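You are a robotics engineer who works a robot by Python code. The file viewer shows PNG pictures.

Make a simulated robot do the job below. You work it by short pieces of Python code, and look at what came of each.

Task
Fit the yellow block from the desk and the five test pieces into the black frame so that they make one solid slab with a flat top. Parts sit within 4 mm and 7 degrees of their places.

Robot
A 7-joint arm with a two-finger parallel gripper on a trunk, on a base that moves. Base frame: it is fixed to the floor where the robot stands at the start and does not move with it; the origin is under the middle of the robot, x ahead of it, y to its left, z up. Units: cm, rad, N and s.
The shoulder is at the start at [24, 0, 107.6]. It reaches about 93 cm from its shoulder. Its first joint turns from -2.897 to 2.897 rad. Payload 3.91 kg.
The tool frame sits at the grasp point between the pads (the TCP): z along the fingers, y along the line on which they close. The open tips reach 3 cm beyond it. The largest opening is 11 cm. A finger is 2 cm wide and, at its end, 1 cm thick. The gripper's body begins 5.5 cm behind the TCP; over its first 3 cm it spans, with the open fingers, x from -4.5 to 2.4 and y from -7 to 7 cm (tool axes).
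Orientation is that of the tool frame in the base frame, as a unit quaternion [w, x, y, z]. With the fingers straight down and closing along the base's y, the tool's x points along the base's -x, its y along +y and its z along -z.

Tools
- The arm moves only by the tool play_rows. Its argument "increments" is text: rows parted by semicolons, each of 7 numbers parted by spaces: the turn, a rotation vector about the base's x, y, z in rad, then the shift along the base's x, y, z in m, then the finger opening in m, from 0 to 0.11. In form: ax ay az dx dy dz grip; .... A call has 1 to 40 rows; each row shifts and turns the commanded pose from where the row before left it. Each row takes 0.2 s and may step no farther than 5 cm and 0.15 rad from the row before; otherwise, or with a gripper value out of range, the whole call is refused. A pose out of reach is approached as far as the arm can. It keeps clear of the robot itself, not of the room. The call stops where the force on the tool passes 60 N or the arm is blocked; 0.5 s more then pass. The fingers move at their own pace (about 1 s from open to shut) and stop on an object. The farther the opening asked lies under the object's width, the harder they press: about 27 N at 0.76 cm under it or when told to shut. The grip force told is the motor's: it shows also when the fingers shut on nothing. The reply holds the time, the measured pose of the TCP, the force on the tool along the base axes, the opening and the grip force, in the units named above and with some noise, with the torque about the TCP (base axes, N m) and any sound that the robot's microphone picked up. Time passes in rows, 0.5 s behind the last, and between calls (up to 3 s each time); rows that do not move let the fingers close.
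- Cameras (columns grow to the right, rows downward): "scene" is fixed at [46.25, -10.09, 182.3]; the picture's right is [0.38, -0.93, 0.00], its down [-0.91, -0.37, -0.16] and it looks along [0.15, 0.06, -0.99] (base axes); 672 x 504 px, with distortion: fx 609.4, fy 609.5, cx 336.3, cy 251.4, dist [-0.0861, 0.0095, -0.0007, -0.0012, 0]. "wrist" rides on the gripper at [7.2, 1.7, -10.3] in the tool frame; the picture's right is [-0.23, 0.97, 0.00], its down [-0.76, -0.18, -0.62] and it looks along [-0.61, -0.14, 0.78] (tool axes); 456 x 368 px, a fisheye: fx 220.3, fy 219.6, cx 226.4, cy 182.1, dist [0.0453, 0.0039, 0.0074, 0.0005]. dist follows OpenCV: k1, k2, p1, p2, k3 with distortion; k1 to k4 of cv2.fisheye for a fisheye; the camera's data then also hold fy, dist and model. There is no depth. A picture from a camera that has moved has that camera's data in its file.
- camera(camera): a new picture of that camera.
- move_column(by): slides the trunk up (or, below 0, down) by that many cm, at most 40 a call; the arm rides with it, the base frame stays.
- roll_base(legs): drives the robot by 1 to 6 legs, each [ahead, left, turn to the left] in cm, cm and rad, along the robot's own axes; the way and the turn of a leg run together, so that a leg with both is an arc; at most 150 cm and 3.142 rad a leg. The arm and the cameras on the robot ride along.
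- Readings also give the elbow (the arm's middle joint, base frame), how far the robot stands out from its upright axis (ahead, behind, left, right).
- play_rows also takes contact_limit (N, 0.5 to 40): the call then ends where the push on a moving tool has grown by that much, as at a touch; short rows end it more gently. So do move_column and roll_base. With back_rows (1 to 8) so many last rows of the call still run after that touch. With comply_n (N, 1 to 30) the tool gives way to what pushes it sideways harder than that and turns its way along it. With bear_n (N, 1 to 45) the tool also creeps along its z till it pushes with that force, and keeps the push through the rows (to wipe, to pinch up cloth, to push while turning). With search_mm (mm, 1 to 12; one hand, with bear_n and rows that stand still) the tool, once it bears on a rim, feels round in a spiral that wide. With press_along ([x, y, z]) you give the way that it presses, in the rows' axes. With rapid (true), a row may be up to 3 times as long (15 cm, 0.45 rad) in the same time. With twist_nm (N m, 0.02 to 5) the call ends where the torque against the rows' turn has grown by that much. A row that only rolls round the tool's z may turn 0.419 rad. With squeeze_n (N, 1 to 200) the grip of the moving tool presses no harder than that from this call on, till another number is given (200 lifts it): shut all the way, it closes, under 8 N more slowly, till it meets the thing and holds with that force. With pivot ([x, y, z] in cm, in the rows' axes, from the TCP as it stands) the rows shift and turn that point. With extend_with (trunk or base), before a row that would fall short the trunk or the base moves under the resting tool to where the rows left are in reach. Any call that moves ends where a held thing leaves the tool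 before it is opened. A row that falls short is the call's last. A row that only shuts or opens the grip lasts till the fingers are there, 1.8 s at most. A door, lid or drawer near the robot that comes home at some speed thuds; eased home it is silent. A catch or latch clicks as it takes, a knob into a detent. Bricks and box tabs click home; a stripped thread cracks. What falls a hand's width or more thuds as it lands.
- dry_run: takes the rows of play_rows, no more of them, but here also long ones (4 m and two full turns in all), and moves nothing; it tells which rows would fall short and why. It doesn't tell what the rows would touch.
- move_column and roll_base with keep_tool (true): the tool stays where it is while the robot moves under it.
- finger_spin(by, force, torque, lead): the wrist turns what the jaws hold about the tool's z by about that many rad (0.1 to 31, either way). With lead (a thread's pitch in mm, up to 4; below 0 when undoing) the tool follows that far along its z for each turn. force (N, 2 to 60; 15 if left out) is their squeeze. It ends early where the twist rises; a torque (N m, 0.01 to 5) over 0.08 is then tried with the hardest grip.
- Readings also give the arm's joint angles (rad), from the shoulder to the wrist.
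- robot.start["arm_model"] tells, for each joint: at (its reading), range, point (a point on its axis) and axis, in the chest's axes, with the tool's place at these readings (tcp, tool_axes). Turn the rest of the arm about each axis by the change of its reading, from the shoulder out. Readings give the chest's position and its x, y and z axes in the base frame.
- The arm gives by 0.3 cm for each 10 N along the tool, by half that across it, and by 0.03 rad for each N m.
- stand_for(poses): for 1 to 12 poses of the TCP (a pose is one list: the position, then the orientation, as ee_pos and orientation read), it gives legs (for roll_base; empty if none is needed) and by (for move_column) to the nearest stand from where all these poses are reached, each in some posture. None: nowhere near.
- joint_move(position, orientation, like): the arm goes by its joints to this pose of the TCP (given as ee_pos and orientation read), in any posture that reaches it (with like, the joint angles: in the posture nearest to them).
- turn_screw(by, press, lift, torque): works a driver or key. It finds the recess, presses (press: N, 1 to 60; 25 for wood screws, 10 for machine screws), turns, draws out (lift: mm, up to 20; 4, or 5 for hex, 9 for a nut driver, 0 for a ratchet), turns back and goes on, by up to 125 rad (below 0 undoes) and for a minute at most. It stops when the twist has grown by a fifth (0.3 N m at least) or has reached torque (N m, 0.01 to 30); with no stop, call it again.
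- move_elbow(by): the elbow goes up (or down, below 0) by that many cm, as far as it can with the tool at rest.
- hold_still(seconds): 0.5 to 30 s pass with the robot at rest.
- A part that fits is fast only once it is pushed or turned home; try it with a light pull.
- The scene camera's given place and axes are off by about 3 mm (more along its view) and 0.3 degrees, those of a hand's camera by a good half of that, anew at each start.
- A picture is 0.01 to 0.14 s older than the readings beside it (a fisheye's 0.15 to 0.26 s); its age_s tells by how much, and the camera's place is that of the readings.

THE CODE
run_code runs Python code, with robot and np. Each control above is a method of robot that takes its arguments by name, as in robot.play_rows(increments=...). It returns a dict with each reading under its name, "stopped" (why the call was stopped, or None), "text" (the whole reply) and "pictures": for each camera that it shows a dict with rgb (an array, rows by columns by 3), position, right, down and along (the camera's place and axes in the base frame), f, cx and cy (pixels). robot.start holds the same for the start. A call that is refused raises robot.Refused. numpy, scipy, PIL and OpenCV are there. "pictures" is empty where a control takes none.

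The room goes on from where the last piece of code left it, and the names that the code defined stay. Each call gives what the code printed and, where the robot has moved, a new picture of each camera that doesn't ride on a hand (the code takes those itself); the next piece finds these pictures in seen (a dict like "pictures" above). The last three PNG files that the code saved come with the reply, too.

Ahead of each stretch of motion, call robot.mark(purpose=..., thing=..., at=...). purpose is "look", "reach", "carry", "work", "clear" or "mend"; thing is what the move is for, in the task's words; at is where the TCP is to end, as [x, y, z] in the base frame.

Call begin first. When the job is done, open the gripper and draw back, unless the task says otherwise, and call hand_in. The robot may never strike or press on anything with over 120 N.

Request:
begin()

```text
The code runs in /workdir/runs/start0.
time_s: 0.0
ee_pos: [50.12, -32.45, 101.47]
orientation: [0.0, 0.0, 1.0, 0.0]
contact_force: [0.4, -0.2, 0.2]
wrist_torque: [-0.03, 0.01, -0.02]
gripper_width: 11.01
finger_force: 0.0
joint angles: [1.854, 1.527, -1.147, 2.026, 1.726, -1.97, 0.195]
elbow: [16.85, -35.44, 107.37]
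trunk travel left (down, up): [-59.1, 9.2]
robot x, y, heading: [-0.16, -0.27, -0.001]
stands out: [54.5, 34.0, 34.0, 41.5]
chest position: [13.91, -0.08, 107.47]
chest axes: [[1.0, 0.0, 0.0], [0.0, 1.0, 0.0], [0.0, 0.0, 1.0]]
at 0 s; pictures: scene
```

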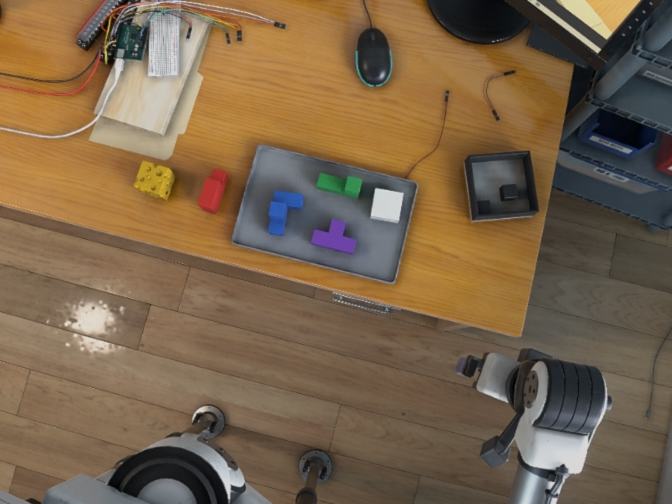

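```python
import cv2, os
from PIL import Image
print(robot.start.keys())
print(robot.start['arm_model'])
p=robot.start['pictures']['scene']
print({k:v for k,v in p.items() if k!='rgb'})
ims=[robot.camera(camera='scene')['pictures']['scene']['rgb'].astype(float) for i in range(10)]
S0=np.mean(ims,0).astype(np.uint8)
def crop(im,x0,y0,x1,y1,s,name):
    c=cv2.resize(im[y0:y1,x0:x1],None,fx=s,fy=s,interpolation=cv2.INTER_CUBIC)
    Image.fromarray(c).save(name)
crop(S0,120,130,430,300,4,'a.png')
crop(S0,450,135,560,240,9,'b.png')
w=robot.camera(camera='wrist')
print({k:v for k,v in w['pictures']['wrist'].items() if k!='rgb'})
crop(w['pictures']['wrist']['rgb'],0,0,456,368,2,'c.png')
```

```text
dict_keys(['stopped', 'text', 'time_s', 'ee_pos', 'orientation', 'contact_force', 'wrist_torque', 'gripper_width', 'finger_force', 'joint angles', 'elbow', 'trunk travel left (down, up)', 'robot x, y, heading', 'stands out', 'chest position', 'chest axes', 'pictures', 'arm_model'])
{'at': [1.85371, 1.52681, -1.14668, 2.02685, 1.72543, -1.97013, 0.19513], 'range': [[-2.86234, 2.86234], [-1.15192, 2.16421], [-2.56563, 2.56563], [0.03491, 2.56563], [-2.86234, 2.86234], [-2.00713, 2.00713], [-3.00197, 3.00197]], 'point': [[10.0, 0.0, 10.0], [10.0, 0.0, 0.0], [6.99, -10.36, -0.47], [3.03, -35.49, -0.13], [13.91, -36.9, 4.84], [36.04, -32.53, 14.35], [36.04, -32.53, 7.35]], 'axis': [[0.0, 0.0, -1.0], [-0.9603, 0.2791, 0.0], [-0.2788, -0.9593, -0.044], [-0.4064, 0.0764, 0.9105], [0.904, 0.1785, 0.3885], [0.1939, -0.981, -0.0003], [-0.0004, 0.0002, -1.0]], 'slides': [False, False, False, False, False, False, False], 'tcp': [36.04, -32.52, -6.15], 'tool_axes': [[-1.0, 0.0001, 0.0004], [0.0001, 1.0, 0.0002], [-0.0004, 0.0002, -1.0]]}
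{'position': array([ 46.25, -10.09, 182.3 ]), 'right': array([ 0.3767, -0.9263,  0.    ]), 'down': array([-0.9142, -0.3718, -0.1612]), 'along': array([ 0.1493,  0.0607, -0.9869]), 'f': 609.4, 'cx': 336.3, 'cy': 251.4, 'fy': 609.5, 'dist': array([-0.0861,  0.0095, -0.0007, -0.0012,  0.    ]), 'model': 'radial', 'age_s': 0.078}
{'position': array([ 42.91, -30.82, 111.81]), 'right': array([2.268e-01, 9.739e-01, 5.000e-04]), 'down': array([ 0.7618, -0.1777,  0.6229]), 'along': array([ 0.6068, -0.141 , -0.7823]), 'f': 220.3, 'cx': 226.4, 'cy': 182.1, 'fy': 219.6, 'dist': array([0.0453, 0.0039, 0.0074, 0.0005]), 'model': 'fisheye', 'age_s': 0.214}
at 0 s; pictures: a.png, b.png, c.png
```

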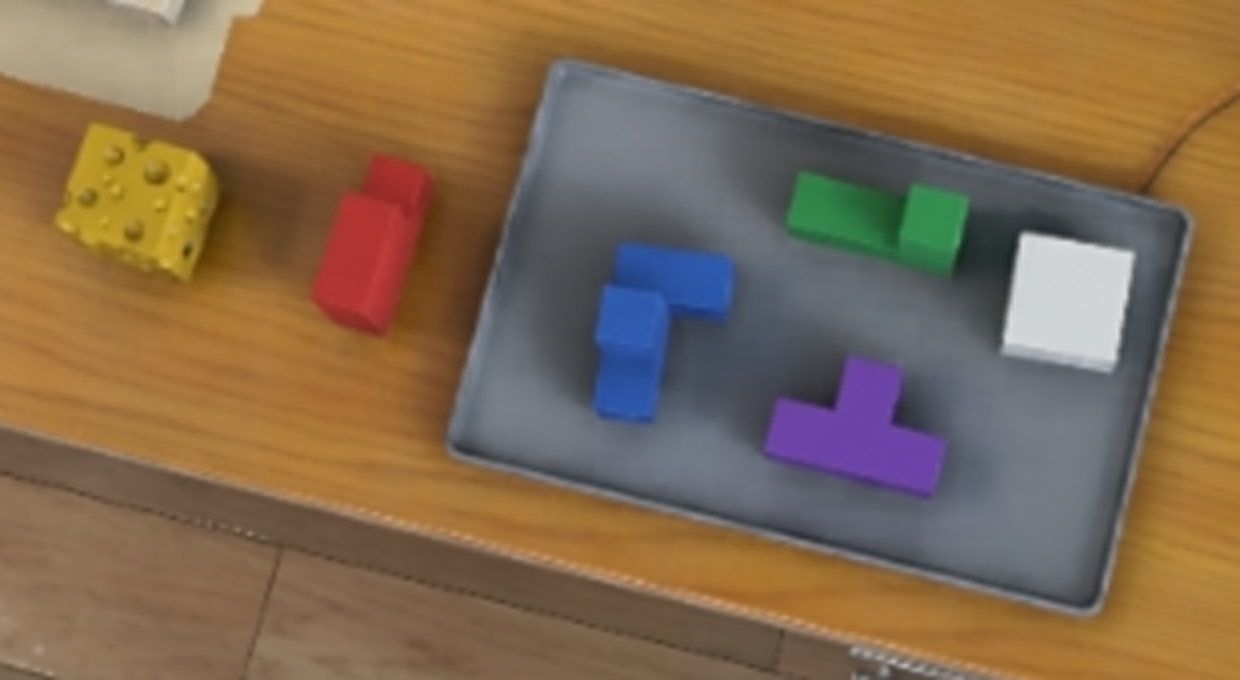

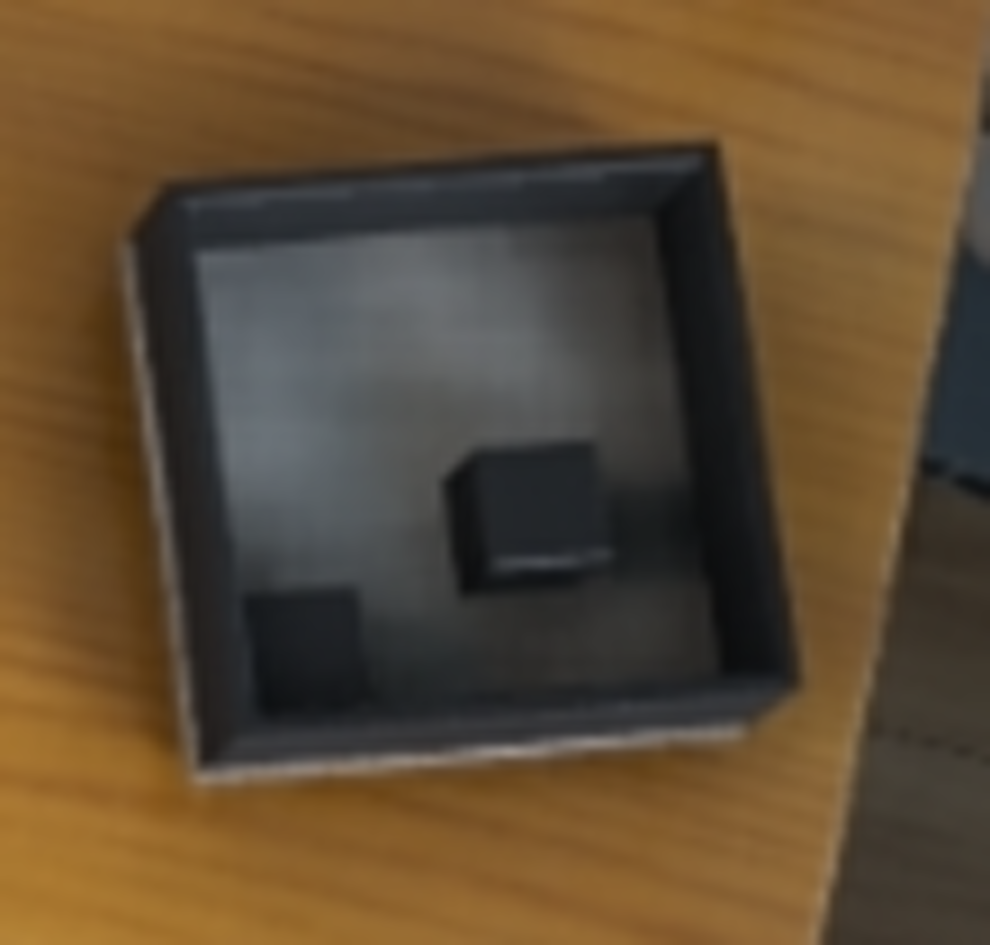

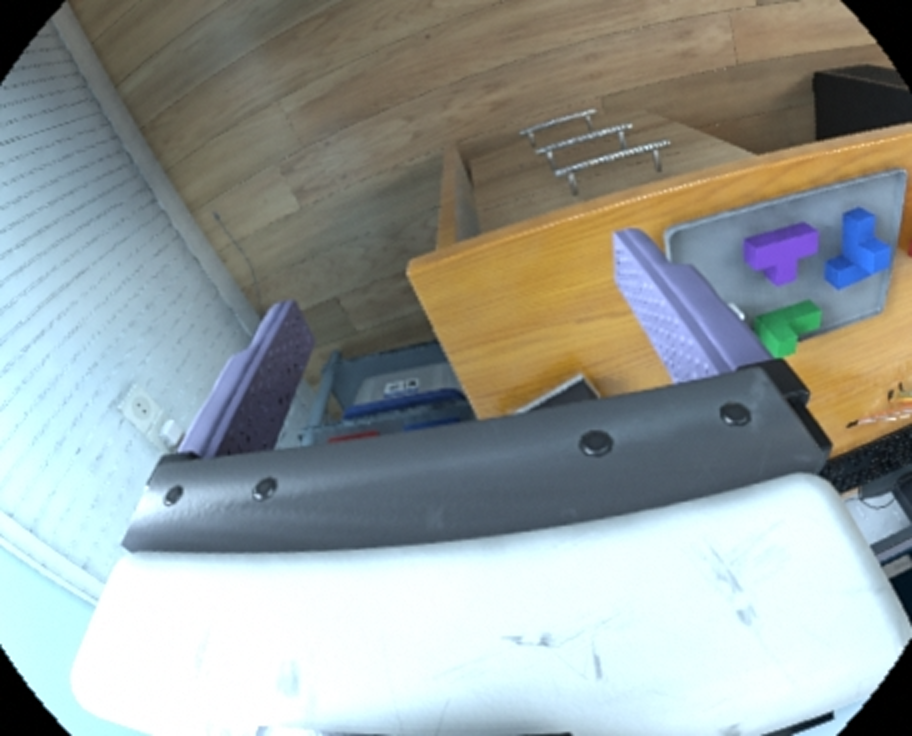

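```python
def grab(cam,n=6):
    ps=[robot.camera(camera=cam)['pictures'][cam] for i in range(n)]
    p=dict(ps[-1]); p['rgb']=np.mean([q['rgb'].astype(float) for q in ps],0).round().astype(np.uint8)
    return p
def KM(p): return np.array([[p['f'],0,p['cx']],[0,p['fy'],p['cy']],[0,0,1.]])
def RM(p): return np.array([p['right'],p['down'],p['along']],float)
def proj(p,X):
    X=np.atleast_2d(np.array(X,float)); Xc=(X-p['position'])@RM(p).T
    if p['model']=='fisheye':
        r=np.hypot(Xc[:,0],Xc[:,1]); th=np.arctan2(r,Xc[:,2]); k=p['dist']
        td=th*(1+k[0]*th**2+k[1]*th**4+k[2]*th**6+k[3]*th**8)
        s=td/np.maximum(r,1e-9)
        return np.c_[p['f']*Xc[:,0]*s+p['cx'],p['fy']*Xc[:,1]*s+p['cy']]
    return cv2.projectPoints(Xc,np.zeros(3),np.zeros(3),KM(p),np.array(p['dist']))[0][:,0]
def ray(p,uv):
    uv=np.array(uv,float).reshape(-1,1,2)
    if p['model']=='fisheye':
        x=(uv[:,0,0]-p['cx'])/p['f']; y=(uv[:,0,1]-p['cy'])/p['fy']; td=np.hypot(x,y); th=td.copy(); k=p['dist']
        for i in range(30): th=td/(1+k[0]*th**2+k[1]*th**4+k[2]*th**6+k[3]*th**8)*0.5+th*0.5
        d=np.c_[np.sin(th)*x/td,np.sin(th)*y/td,np.cos(th)]
    else:
        n=cv2.undistortPoints(uv,KM(p),np.array(p['dist']))[:,0]; d=np.c_[n,np.ones(len(n))]
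    d=d@RM(p); return d/np.linalg.norm(d,axis=1)[:,None]
def onz(p,uv,z):
    d=ray(p,uv); t=(z-p['position'][2])/d[:,2]; return p['position']+d*t[:,None]
def tri(obs):
    A=np.zeros((3,3)); b=np.zeros(3)
    for p,uv in obs:
        d=ray(p,uv)[0]; M=np.eye(3)-np.outer(d,d); A+=M; b+=M@p['position']
    X=np.linalg.solve(A,b)
    return X,[np.round(proj(p,X)[0]-uv,1) for p,uv in obs]
P0=grab('scene',16); W0=grab('wrist',16)
crop(W0['rgb'],330,70,456,200,8,'a.png')
crop(P0['rgb'],125,150,240,225,10,'b.png')
crop(P0['rgb'],260,165,410,262,8,'c.png')
print(tri([(P0,(521.5,335.5)),(W0,(204,133))]))
```

```text
(array([ 61.40903258, -40.25628971,  70.38511606]), [array([-2.2, -0.4]), array([-1.7,  0.9])])
at 0 s; pictures: a.png, b.png, c.png
```

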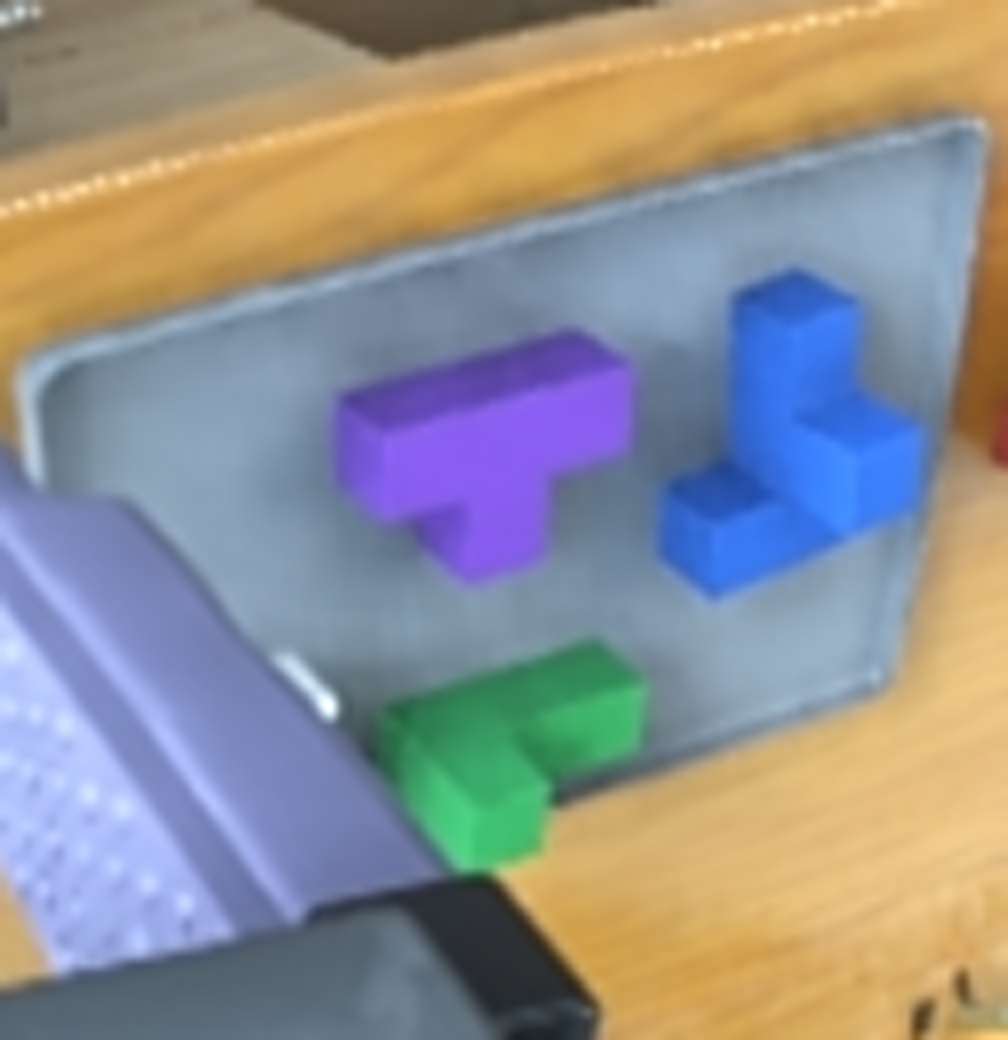

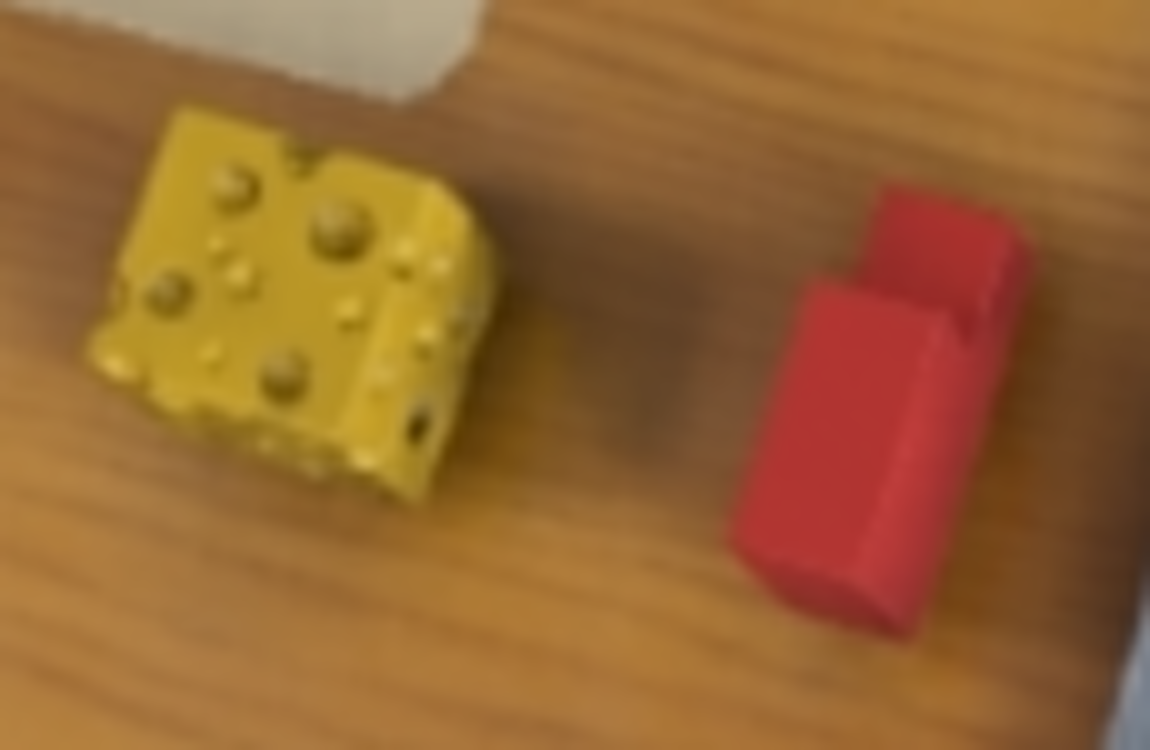

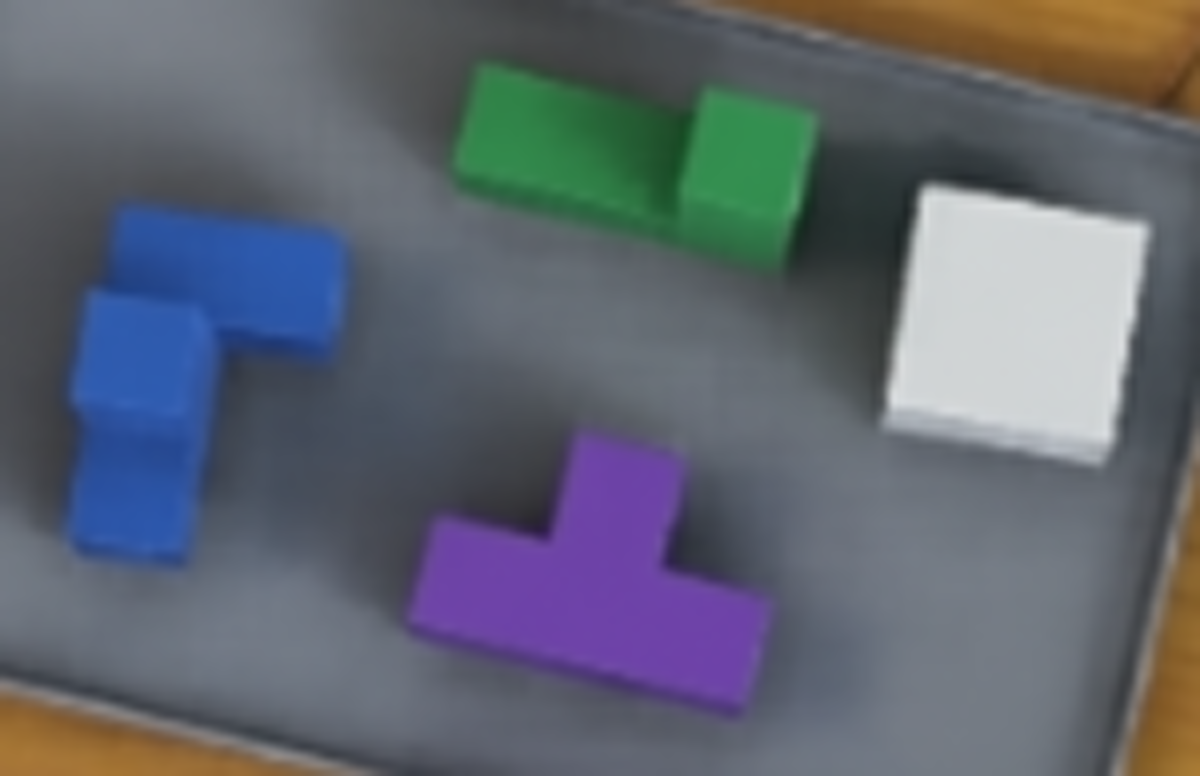

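```python
def cs(x0,y0,s): return lambda u,v: np.array([x0+(u+0.5)/s-0.5,y0+(v+0.5)/s-0.5])
w=cs(330,70,8); s=cs(260,165,8)
pairs={'P near-left':(s(407,620),w(636,362)),'P near-right':(s(745,703),w(381,436)),'P far-right':(s(773,598),w(383,523)),'P far-left':(s(435,514),w(630,450)),
'P stem r':(s(688,455),w(472,587)),'P stem l':(s(578,428),w(546,561)),
'G top fr':(s(820,113),w(472,876)),'G top fl':(s(704,86),w(541,853)),'G top nl':(s(680,195),w(552,784)),'G top nr':(s(795,222),w(474,808)),
'G low fl':(s(480,60),w(641,738)),'G low nl':(s(453,168),w(648,680)),
'B top nl':(s(70,402),w(924,428)),'B top nr':(s(188,417),w(856,456)),'B top fl':(s(88,289),w(915,512)),'B low fr':(s(350,233),w(713,600)),'B low nr':(s(337,343),w(711,518))}
for k,(a,b) in pairs.items():
    X,e=tri([(P0,a),(W0,b)]); print(k,X.round(2),e)
f=cs(450,135,9)
for z in (76,77,78):
    print(z,onz(P0,[f(165,187),f(718,141),f(801,686),f(228,740)],z).round(2))
im=np.clip((P0['rgb']/255.)**0.55*300,0,255).astype(np.uint8)
crop(im,455,142,547,230,11,'a.png')
```

```text
P near-left [61.51  1.32 77.69] [array([-1.8,  1.7]), array([-0.9,  2. ])]
P near-right [62.7  -6.17 77.41] [array([-1.7,  1.3]), array([-0.9,  1.7])]
P far-right [65.06 -5.85 77.54] [array([-1.8,  1.3]), array([-1. ,  1.7])]
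P far-left [63.93  1.66 77.73] [array([-1.8,  1.6]), array([-0.9,  1.8])]
P stem r [67.21 -2.93 77.86] [array([-2. ,  1.5]), array([-1.1,  1.8])]
P stem l [66.88 -0.48 77.72] [array([-2. ,  1.5]), array([-1. ,  1.8])]
G top fr [74.75 -2.84 80.43] [array([-2.5,  1.4]), array([-1.4,  1.8])]
G top fl [74.5  -0.37 80.28] [array([-1.9,  1.1]), array([-1. ,  1.4])]
G top nl [72.   -0.81 80.4 ] [array([-1.9,  1.2]), array([-1. ,  1.5])]
G top nr [72.37 -3.29 80.33] [array([-2.1,  1.2]), array([-1.2,  1.6])]
G low fl [73.71  4.82 77.62] [array([-2.7,  1.9]), array([-1.4,  2.2])]
G low nl [71.3   4.29 77.83] [array([-1.9,  1.4]), array([-1. ,  1.5])]
B top nl [62.79  9.49 80.45] [array([-1.6,  1.6]), array([-0.8,  1.7])]
B top nr [63.38  7.05 80.48] [array([-1.9,  1.8]), array([-1.,  2.])]
B top fl [65.25 10.1  80.47] [array([-1.5,  1.4]), array([-0.8,  1.5])]
B low fr [68.95  5.84 77.95] [array([-2.2,  1.8]), array([-1.1,  2. ])]
B low nr [66.54  5.19 77.68] [array([-2.4,  2.1]), array([-1.2,  2.3])]
76 [[ 87.85 -19.13  76.  ]
 [ 93.16 -29.35  76.  ]
 [ 82.98 -34.61  76.  ]
 [ 77.52 -24.21  76.  ]]
77 [[ 87.46 -19.04  77.  ]
 [ 92.72 -29.17  77.  ]
 [ 82.63 -34.38  77.  ]
 [ 77.23 -24.08  77.  ]]
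78 [[ 87.06 -18.96  78.  ]
 [ 92.27 -28.99  78.  ]
 [ 82.29 -34.15  78.  ]
 [ 76.93 -23.95  78.  ]]
at 0 s; pictures: a.png
```

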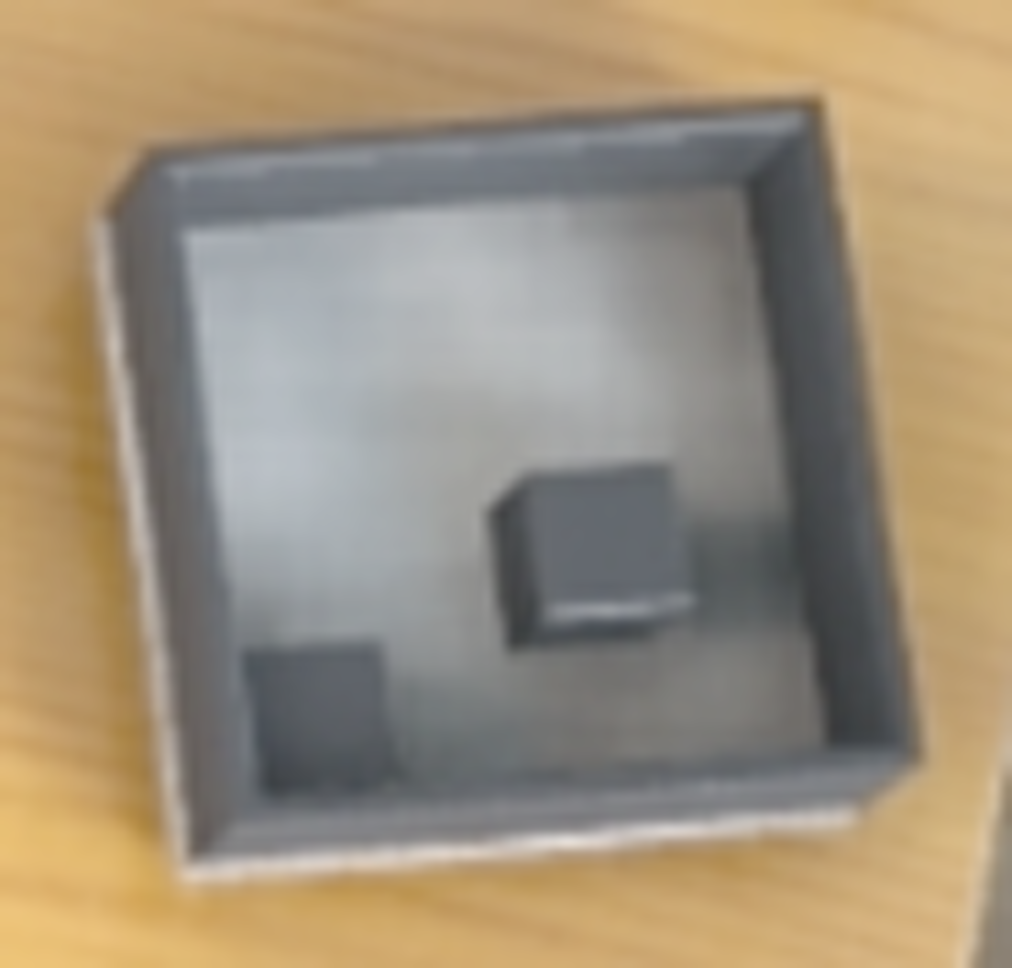

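```python
import itertools
shapes={'Y':[(x,y,z) for x in (0,1) for y in (0,1) for z in (0,1)],
'B':[(0,0,0),(0,1,0),(0,2,0),(1,2,0),(0,1,1)],
'R':[(0,0,0),(0,1,0),(0,2,0),(0,0,1),(0,1,1)],
'G':[(0,0,0),(1,0,0),(2,0,0),(2,0,1)],
'P':[(0,0,0),(1,0,0),(2,0,0),(1,1,0)],
'W':[(0,0,0),(1,0,0),(0,1,0),(1,1,0)]}
def placements(sh):
    out={}
    a=np.array(sh)
    for k in range(4):
        b=a-a.min(0)
        for t in itertools.product(range(4),range(4),range(2)):
            c=b+t
            if (c.max(0)<[4,4,2]).all(): out.setdefault(frozenset(map(tuple,c.tolist())),k)
        a=np.c_[-a[:,1],a[:,0],a[:,2]]
    return out
PL={k:placements(v) for k,v in shapes.items()}
sols=[]
def rec(ks,occ,cur):
    if not ks: sols.append(cur); return
    for c,k in PL[ks[0]].items():
        if not c&occ: rec(ks[1:],occ|c,cur+[(ks[0],c,k)])
rec(list(shapes),frozenset([(0,0,0),(2,1,0)]),[])
for s_ in sols:
    g={c:n for n,cs_,k in s_ for c in cs_}
    print([(n,k) for n,_,k in s_])
    for y in range(3,-1,-1): print('   '.join(''.join(g.get((x,y,z),'#') for x in range(4)) for z in (0,1)))
y=cs(125,150,10)
print(onz(P0,[y(180,103),y(440,180),y(352,455),y(85,352)],80).round(2))
print(onz(P0,[y(497,270),y(420,505)],75).round(2))
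print(onz(P0,[y(812,280),y(948,312),y(862,582),y(727,542)],80).round(2))
print(onz(P0,[y(915,640),y(1035,255)],75).round(2))
```

```text
[('Y', 0), ('B', 1), ('R', 2), ('G', 1), ('P', 1), ('W', 0)]
RYYG   RYYG
RYYG   RYYP
RB#G   WWPP
#BBB   WWBP
[[64.   33.95 80.  ]
 [64.44 29.04 80.  ]
 [59.35 28.38 80.  ]
 [59.27 33.56 80.  ]]
[[64.17 29.25 75.  ]
 [59.61 28.7  75.  ]]
[[65.23 22.19 80.  ]
 [65.6  19.74 80.  ]
 [60.63 19.16 80.  ]
 [60.4  21.63 80.  ]]
[[60.71 19.25 75.  ]
 [68.12 20.16 75.  ]]
at 0 s; pictures: none, as the robot has not moved
```

```python
from scipy.spatial.transform import Rotation as Rot
r=robot.camera(camera='wrist'); print(r.keys(), r['text'])
for i in range(4):
    q=robot.camera(camera='wrist')['pictures']['wrist']; print(q['position'],q['along'],q['right'])
print('desk edge',onz(P0,[(0,204),(260,272),(521.5,335.5)],74.8).round(1))
print('handle',onz(P0,[(334,298),(390,312)],62).round(1))
R0=np.diag([-1.,1,-1])
def Ry(psi): return Rot.from_euler('z',psi,degrees=True).as_matrix()@R0
def quat(R):
    q=Rot.from_matrix(R).as_quat(); return [float(q[3]),float(q[0]),float(q[1]),float(q[2])]
def q2R(q): return Rot.from_quat([q[1],q[2],q[3],q[0]]).as_matrix()
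poses=[([62,31,81],4),([87,-25,81.5],27.4),([87,-25,90],27.4),([63,20.7,81],96.6),([85.3,-22,81.5],-62.6),([73.4,-1.8,81.5],8),([90,-28,81.5],117.4),([90,-28,90],117.4),([64,8.5,81.5],-76),([64.5,-2,79],-81),([85,-29.5,81.5],27.4),([72,-9,80],13)]
print(robot.stand_for(poses=[p+quat(Ry(a)) for p,a in poses])['text'])
```

```text
dict_keys(['stopped', 'text', 'taken', 'pictures']) taken
[ 42.91 -30.82 111.81] [ 0.6068 -0.141  -0.7823] [2.268e-01 9.739e-01 5.000e-04]
[ 42.91 -30.82 111.81] [ 0.6068 -0.141  -0.7823] [2.268e-01 9.739e-01 5.000e-04]
[ 42.91 -30.82 111.81] [ 0.6068 -0.141  -0.7823] [2.268e-01 9.739e-01 5.000e-04]
[ 42.91 -30.82 111.81] [ 0.6068 -0.141  -0.7823] [2.268e-01 9.739e-01 5.000e-04]
desk edge [[ 47.2  57.7  74.8]
 [ 54.    7.7  74.8]
 [ 60.9 -39.5  74.8]]
handle [[ 55.6  -5.8  62. ]
 [ 57.2 -17.1  62. ]]
legs: [[15.0, -7.5, 0.0]]
by: 0.0
at 0 s; pictures: scene
```

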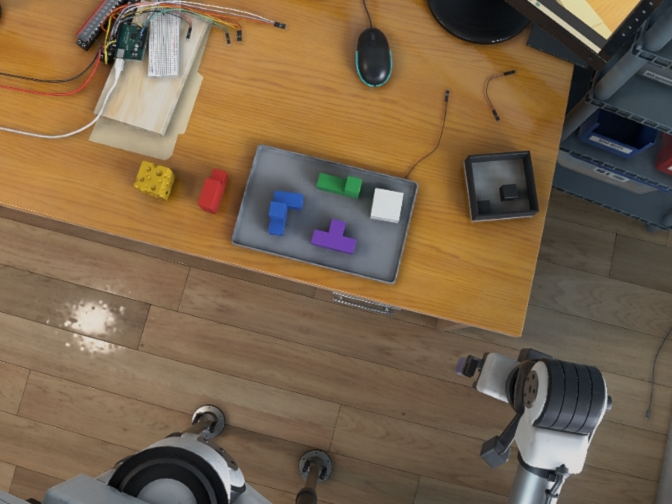

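```python
from scipy.optimize import least_squares
AM=robot.start['arm_model']
def fk(q):
    R=np.eye(3); t=np.zeros(3); pts=[]
    for i in range(7):
        a=np.array(AM['axis'][i]); a/=np.linalg.norm(a); p=np.array(AM['point'][i]); pts.append(R@p+t)
        Ri=Rot.from_rotvec(a*(q[i]-AM['at'][i])).as_matrix()
        t=R@(p-Ri@p)+t; R=R@Ri
    return R@np.array(AM['tcp'])+t, R@np.array(AM['tool_axes']).T, pts
lo,hi=np.array(AM['range']).T
def ik(p,R,q0,chest):
    def f(q):
        t,Rr,pts=fk(q); return np.r_[t+chest-p,30*Rot.from_matrix(Rr@R.T).as_rotvec(),0.02*(pts[3][2]-3)]
    s=least_squares(f,np.clip(q0,lo+1e-3,hi-1e-3),bounds=(lo,hi)); return s.x,np.abs(s.fun[:6]).max()
chest=np.array(robot.start['chest position'])+[12,-6,0]
q=np.array(AM['at'])
for p_,a in poses+[([62,-2,98],0)]:
    q0=np.array(AM['at']); q0[6]=0.6-np.radians(a)
    q,e=ik(np.array(p_),Ry(a),q0,chest); print(p_,a,q.round(2),round(e,3),(fk(q)[2][3]+chest).round(0))
print('black thing',onz(W0,[(407,37),(432,32),(455,35)],0).round(0))
print('drawer foot',onz(W0,[(232,75),(310,54)],0).round(0))
```

```text
[62, 31, 81] 4 [ 0.    1.68 -1.8   1.97  1.58 -1.32  1.89] 0.0 [ 72.  -3. 110.]
[87, -25, 81.5] 27.4 [ 1.14  1.68 -1.81  1.62  1.67 -1.32 -0.02] 0.0 [ 54. -37. 110.]
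[87, -25, 90] 27.4 [ 1.17  1.65 -1.57  1.63  1.65 -1.56 -0.02] 0.0 [ 53. -38. 110.]
[63, 20.7, 81] 96.6 [ 0.3   1.68 -1.8   2.21  1.52 -1.32  0.22] 0.0 [ 71. -13. 110.]
[85.3, -22, 81.5] -62.6 [ 1.15  1.68 -1.8   1.73  1.64 -1.33  1.65] 0.0 [ 54. -37. 110.]
[73.4, -1.8, 81.5] 8 [ 0.98  1.67 -1.78  2.23  1.52 -1.34  1.11] 0.0 [ 59. -34. 110.]
[90, -28, 81.5] 117.4 [ 1.08  1.68 -1.84  1.45  1.72 -1.32 -1.72] 0.0 [ 56. -36. 110.]
[90, -28, 90] 117.4 [ 1.11  1.66 -1.59  1.46  1.66 -1.56 -1.71] 0.0 [ 55. -37. 110.]
[64, 8.5, 81.5] -76 [ 0.75  1.43 -1.7   2.42  1.38 -1.59  3.  ] 0.021 [ 64. -28. 102.]
[64.5, -2, 79] -81 [ 1.05  1.69 -1.9   2.48  1.38 -1.28  2.86] 0.0 [ 57. -36. 110.]
[85, -29.5, 81.5] 27.4 [ 1.23  1.68 -1.81  1.62  1.67 -1.32 -0.11] 0.0 [ 51. -39. 110.]
[72, -9, 80] 13 [ 1.18  1.68 -1.83  2.27  1.48 -1.3   0.86] 0.0 [ 53. -38. 110.]
[62, -2, 98] 0 [ 1.1   1.62 -1.17  2.52  1.93 -1.76  1.47] 0.0 [ 55. -37. 110.]
black thing [[ 54.  66.   0.]
 [ 51.  85.   0.]
 [ 52. 106.   0.]]
drawer foot [[ 64. -33.   0.]
 [ 61.   7.   0.]]
at 0 s; pictures: none, as the robot has not moved
```

```python
from scipy.interpolate import BSpline
ST={'r':robot.start}
def show(r):
    ST['r']=r
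    R=q2R(r['orientation']); e=Rot.from_matrix(R@R0.T).as_euler('zyx',degrees=True)
    print('t',r['time_s'],'pos',r['ee_pos'],'yaw/tilt',e.round(2),'F',r['contact_force'],'T',r['wrist_torque'],'w',r['gripper_width'],'ff',r['finger_force'],'stop',r['stopped'],'q',r['joint angles'])
    for l in r['text'].split('\n'):
        if 'sound' in l.lower() or 'heard' in l.lower(): print(l)
    return r
def cur():
    r=ST['r']; return np.array(r['ee_pos'],float),q2R(r['orientation'])
def yawof(R): 
    M=R@R0.T; return np.degrees(np.arctan2(M[1,0]-M[0,1],M[0,0]+M[1,1]))
def mkrows(way,grip,vmax=4.5,wmax=0.14,psi0=None,g0=None):
    p0,Rc=cur(); y0=yawof(Rc)
    if psi0 is not None: y0+=360*round((psi0-y0)/360)
    C=np.array([[*p0,y0]]+[list(w) for w in way],float); n=len(C); k=min(2,n-1)
    kn=np.r_[[0]*k,np.linspace(0,1,n-k+1),[1]*k]; D=BSpline(kn,C,k)(np.linspace(0,1,600))
    d=np.diff(D,axis=0); s=np.r_[0,np.cumsum(np.maximum(np.linalg.norm(d[:,:3],axis=1)/vmax,np.radians(np.abs(d[:,3]))/wmax)+1e-9)]
    N=1
    while True:
        v=np.minimum(1,np.minimum(np.arange(N)+0.7,np.arange(N)[::-1]+0.6)/2.5)
        if v.sum()>=s[-1]: break
        N+=1
    ss=np.cumsum(v)/v.sum()*s[-1]
    Q=np.c_[[np.interp(ss,s,D[:,j]) for j in range(4)]].T
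    tilt=Rot.from_matrix(Ry(y0).T@Rc).as_rotvec()
    rows=[]; pp,Rp=p0,Rc
    for i,q in enumerate(Q):
        Rn=Ry(q[3])@Rot.from_rotvec(tilt*(1-ss[i]/s[-1])).as_matrix()
        rows.append([*Rot.from_matrix(Rn@Rp.T).as_rotvec(),*((q[:3]-pp)/100),grip/100]); pp,Rp=q[:3],Rn
    return rows
def txt(rows): return '; '.join(' '.join('%.5f'%x for x in r) for r in rows)
def play(rows,**kw): return show(robot.play_rows(increments=txt(rows),**kw))
VIEWS={}
def snap(name,n=8,s=2.5):
    p=grab('wrist',n); p['ee'],p['Ree']=cur(); p['w']=ST['r']['gripper_width']; VIEWS[name]=p
    crop(p['rgb'],0,0,456,368,s,'w.png'); return p
W0['ee'],W0['Ree']=cur(); VIEWS['v0']=W0
robot.mark(purpose='reach',thing='yellow block',at=[61.8,31.2,81.0])
r=show(robot.roll_base(legs=[[11,-2,0]])); print(r['text'])
snap('v1');
```

```text
t 1.5 pos [61.22, -34.74, 101.41] yaw/tilt [-0.11  0.11  0.  ] F [0.0, 0.1, -0.5] T [-0.03, 0.01, -0.02] w 11.01 ff 0.0 stop None q [1.854, 1.527, -1.147, 2.026, 1.726, -1.97, 0.195]
time_s: 1.5
ee_pos: [61.22, -34.74, 101.41]
orientation: [-0.001, 0.001, 1.0, 0.0]
contact_force: [0.0, 0.1, -0.5]
wrist_torque: [-0.03, 0.01, -0.02]
gripper_width: 11.01
finger_force: 0.0
joint angles: [1.854, 1.527, -1.147, 2.026, 1.726, -1.97, 0.195]
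elbow: [28.23, -37.61, 107.25]
trunk travel left (down, up): [-59.1, 9.2]
robot x, y, heading: [11.1, -2.09, -0.001]
stands out: [54.6, 34.0, 34.0, 41.5]
chest position: [25.26, -2.05, 107.56]
chest axes: [[1.0, -0.0023, -0.0006], [0.0023, 1.0, 0.0001], [0.0006, -0.0001, 1.0]]
at 1 s; pictures: scene, w.png
```

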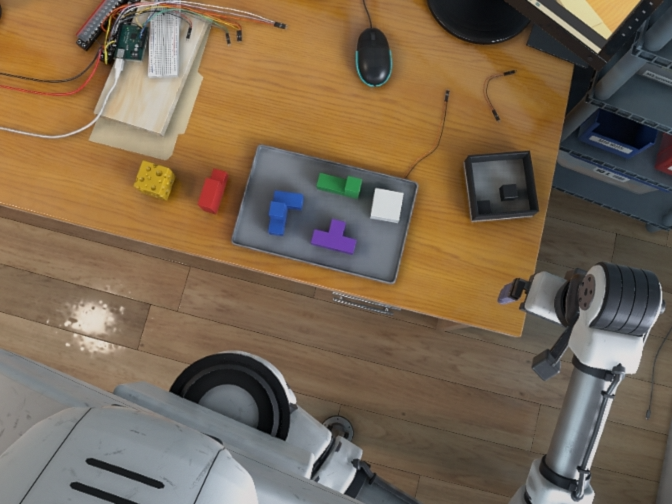

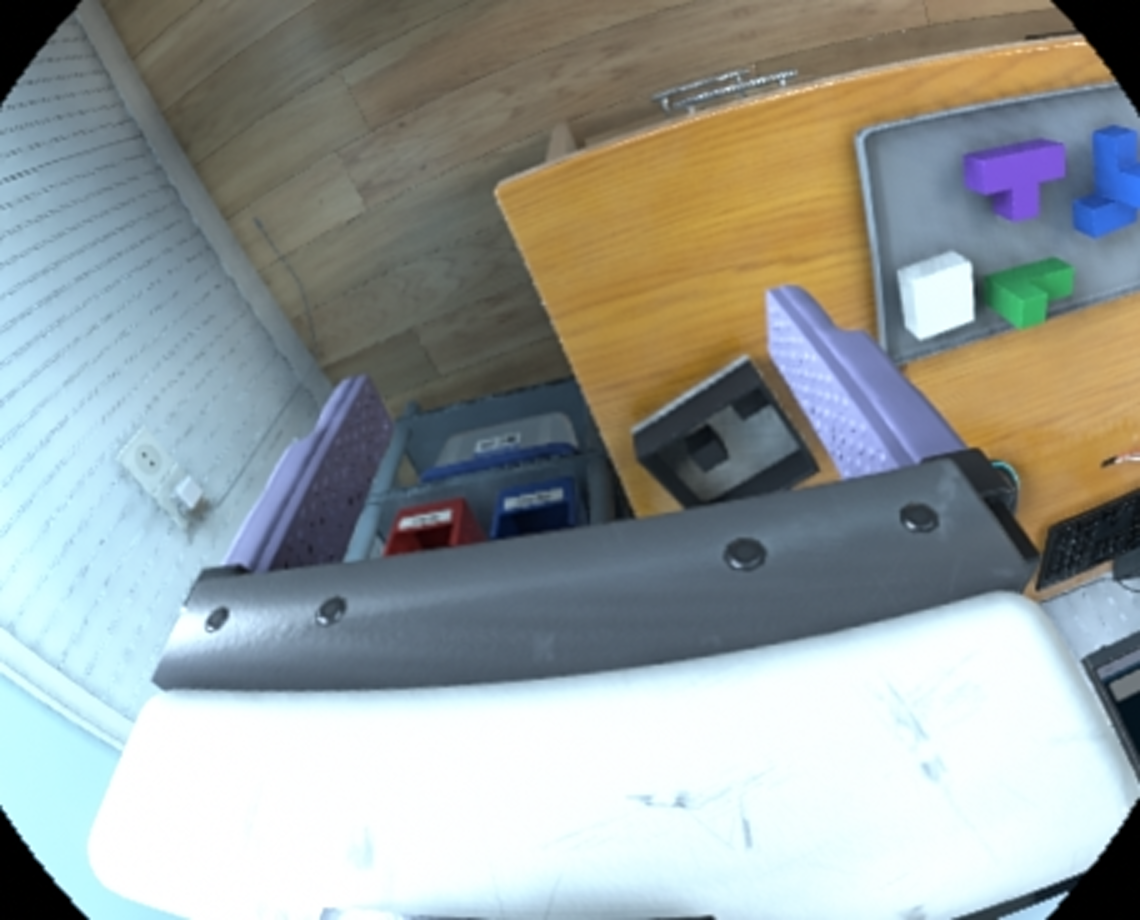

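```python
robot.mark(purpose='reach',thing='yellow block',at=[61.8,31.2,81.0])
play(mkrows([(61.5,-3,94,2)],8.0)); snap('v2'); os.replace('w.png','a.png')
play(mkrows([(61.8,31.2,86.5,4)],8.0)); snap('v3')
for k,p in VIEWS.items():
    print(k,(p['Ree'].T@(p['position']-p['ee'])).round(3),(p['Ree'].T@p['along']).round(4),(p['Ree'].T@p['right']).round(4))
```

```text
t 4.0 pos [61.65, -2.79, 94.25] yaw/tilt [ 1.95  0.23 -0.23] F [-0.1, 0.3, -0.6] T [0.01, -0.01, 0.0] w 8.02 ff 0.1 stop None q [1.363, 1.855, -1.372, 2.56, 1.895, -1.443, 1.168]
t 4.3 pos [61.65, -2.8, 94.25] yaw/tilt [ 1.95  0.23 -0.12] F [-0.3, -0.5, 0.4] T [-0.01, 0.01, 0.01] w 8.02 ff 0.0 stop None q [1.365, 1.855, -1.372, 2.56, 1.895, -1.443, 1.166]
v0 [  7.21   1.63 -10.34] [-0.6068 -0.141   0.7823] [-2.268e-01  9.739e-01 -5.000e-04]
v1 [  7.174   1.796 -10.386] [-0.6075 -0.1429  0.7814] [-2.280e-01  9.737e-01  8.000e-04]
v2 [  7.2     1.613 -10.407] [-0.607  -0.1406  0.7821] [-0.2279  0.9736 -0.002 ]
v3 [  7.2     1.624 -10.414] [-0.6072 -0.1414  0.7817] [-2.276e-01  9.737e-01 -7.000e-04]
at 4 s; pictures: scene, a.png, w.png
```

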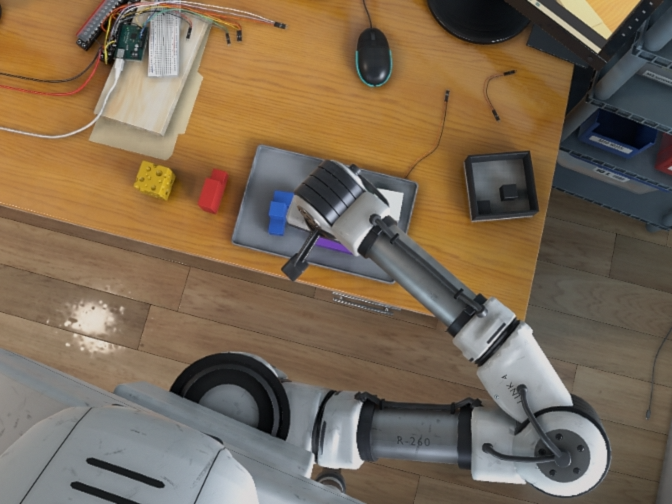

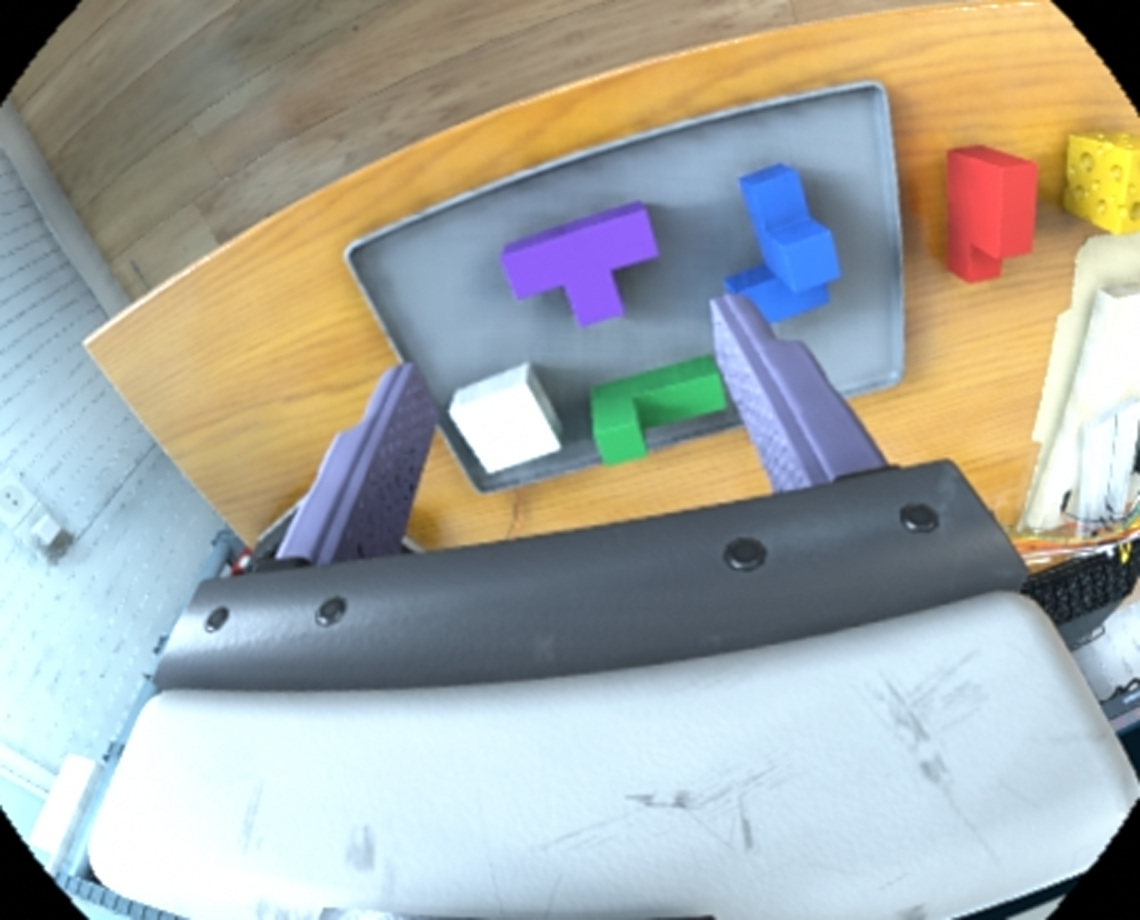

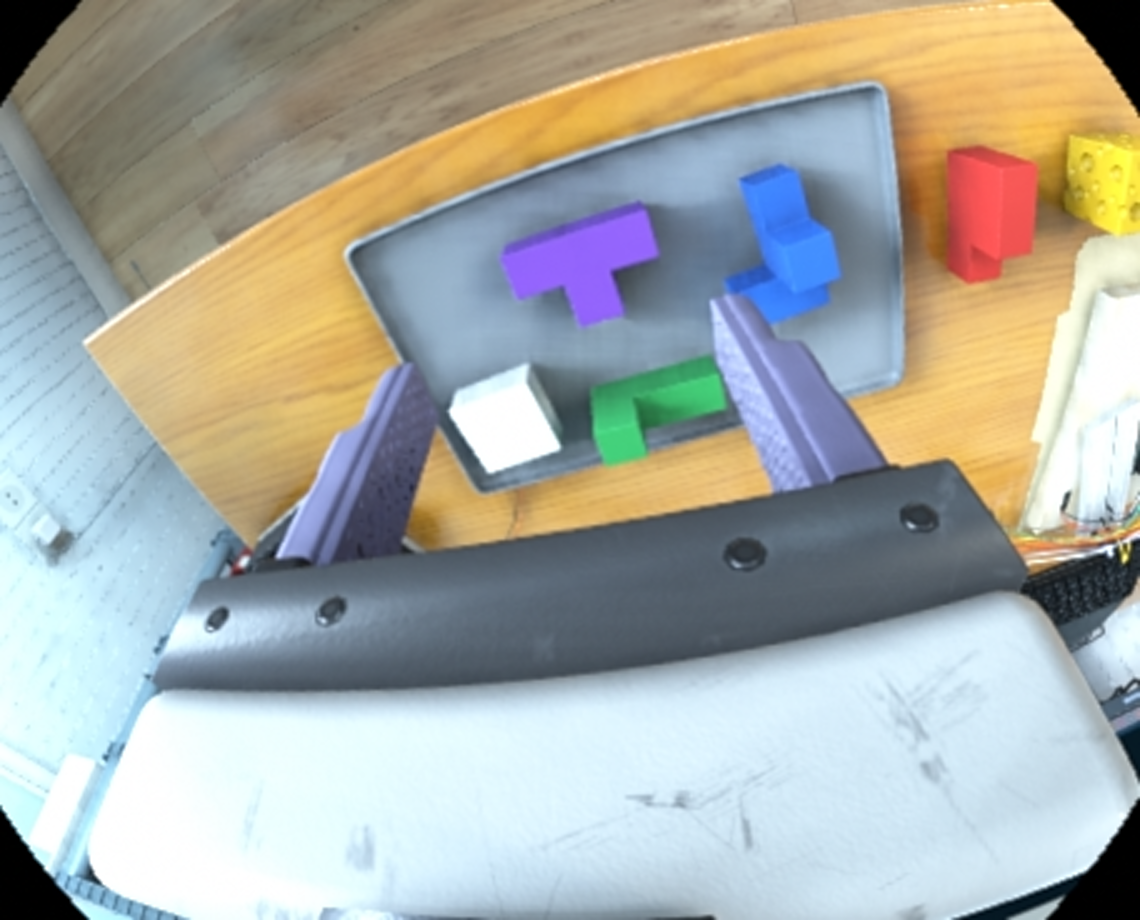

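```python
print(ST['r']['text'])
rows=mkrows([(61.8,31.2,86.5,4)],8.0); print(txt(rows))
print(robot.dry_run(increments=txt(rows))['text'])
```

```text
time_s: 4.3
ee_pos: [61.65, -2.8, 94.25]
orientation: [-0.002, -0.017, 1.0, -0.001]
contact_force: [-0.3, -0.5, 0.4]
wrist_torque: [-0.01, 0.01, 0.01]
gripper_width: 8.02
finger_force: 0.0
joint angles: [1.365, 1.855, -1.372, 2.56, 1.895, -1.443, 1.166]
elbow: [45.68, -35.1, 118.33]
out of reach, approached as far as the arm can: row 1 (row 1: joint 4 at its end (1 is at the shoulder); short by 1.4 cm and 0.0 rad)
joints allow a turn about the tool's z of: [0.873, -4.189]
trunk travel left (down, up): [-59.1, 9.2]
robot x, y, heading: [11.45, -2.15, -0.006]
stands out: [55.1, 34.0, 34.0, 39.7]
chest position: [25.27, -2.06, 107.55]
chest axes: [[1.0, -0.0023, 0.0], [0.0023, 1.0, 0.0], [0.0, 0.0, 1.0]]
0.00007 -0.00014 0.00128 0.00005 0.01214 -0.00277 0.08000; 0.00018 -0.00034 0.00311 0.00013 0.02949 -0.00672 0.08000; 0.00027 -0.00050 0.00457 0.00019 0.04337 -0.00989 0.08000; 0.00027 -0.00050 0.00457 0.00019 0.04337 -0.00989 0.08000; 0.00027 -0.00050 0.00457 0.00019 0.04337 -0.00989 0.08000; 0.00027 -0.00050 0.00457 0.00019 0.04337 -0.00989 0.08000; 0.00028 -0.00050 0.00457 0.00019 0.04337 -0.00989 0.08000; 0.00028 -0.00050 0.00457 0.00019 0.04337 -0.00989 0.08000; 0.00018 -0.00032 0.00292 0.00012 0.02776 -0.00633 0.08000; 0.00007 -0.00012 0.00110 0.00005 0.01041 -0.00237 0.08000
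every row is in reach
at 4 s; pictures: scene
```

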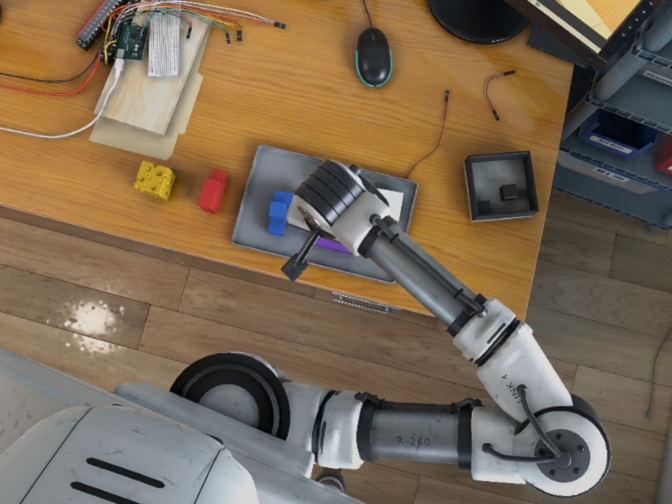

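```python
del VIEWS['v2']
def show(r):
    ST['r']=r
    R=q2R(r['orientation']); e=Rot.from_matrix(R@R0.T).as_euler('zyx',degrees=True)
    print('t',r['time_s'],'pos',r['ee_pos'],'yaw/tilt',e.round(2),'F',r['contact_force'],'T',r['wrist_torque'],'w',r['gripper_width'],'ff',r['finger_force'],'stop',r['stopped'],'q',r['joint angles'])
    known=('time_s','ee_pos','orientation','contact_force','wrist_torque','gripper_width','finger_force','joint angles','elbow','trunk travel','robot x','stands out','chest')
    for l in r['text'].split('\n'):
        if not l.startswith(known): print('   >>',l)
    return r
rows=mkrows([(65.5,10,92,3),(61.8,31.2,86.5,4)],8.0)
print(robot.dry_run(increments=txt(rows))['text'])
play(rows); p=snap('v4')
print((p['Ree'].T@(p['position']-p['ee'])).round(3),(p['Ree'].T@p['along']).round(4),(p['Ree'].T@p['right']).round(4))
```

```text
every row is in reach
t 6.8 pos [61.97, 30.96, 86.33] yaw/tilt [ 3.67 -0.   -0.11] F [-0.6, -0.2, 0.1] T [-0.04, 0.01, 0.03] w 8.02 ff 0.0 stop None q [0.131, 1.777, -1.712, 2.082, 1.684, -1.349, 1.857]
   >> joints allow a turn about the tool's z of: [1.222, -4.712]
[  7.246   1.536 -10.363] [-0.6076 -0.1399  0.7818] [-0.227   0.9739 -0.0024]
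at 7 s; pictures: scene, w.png
```

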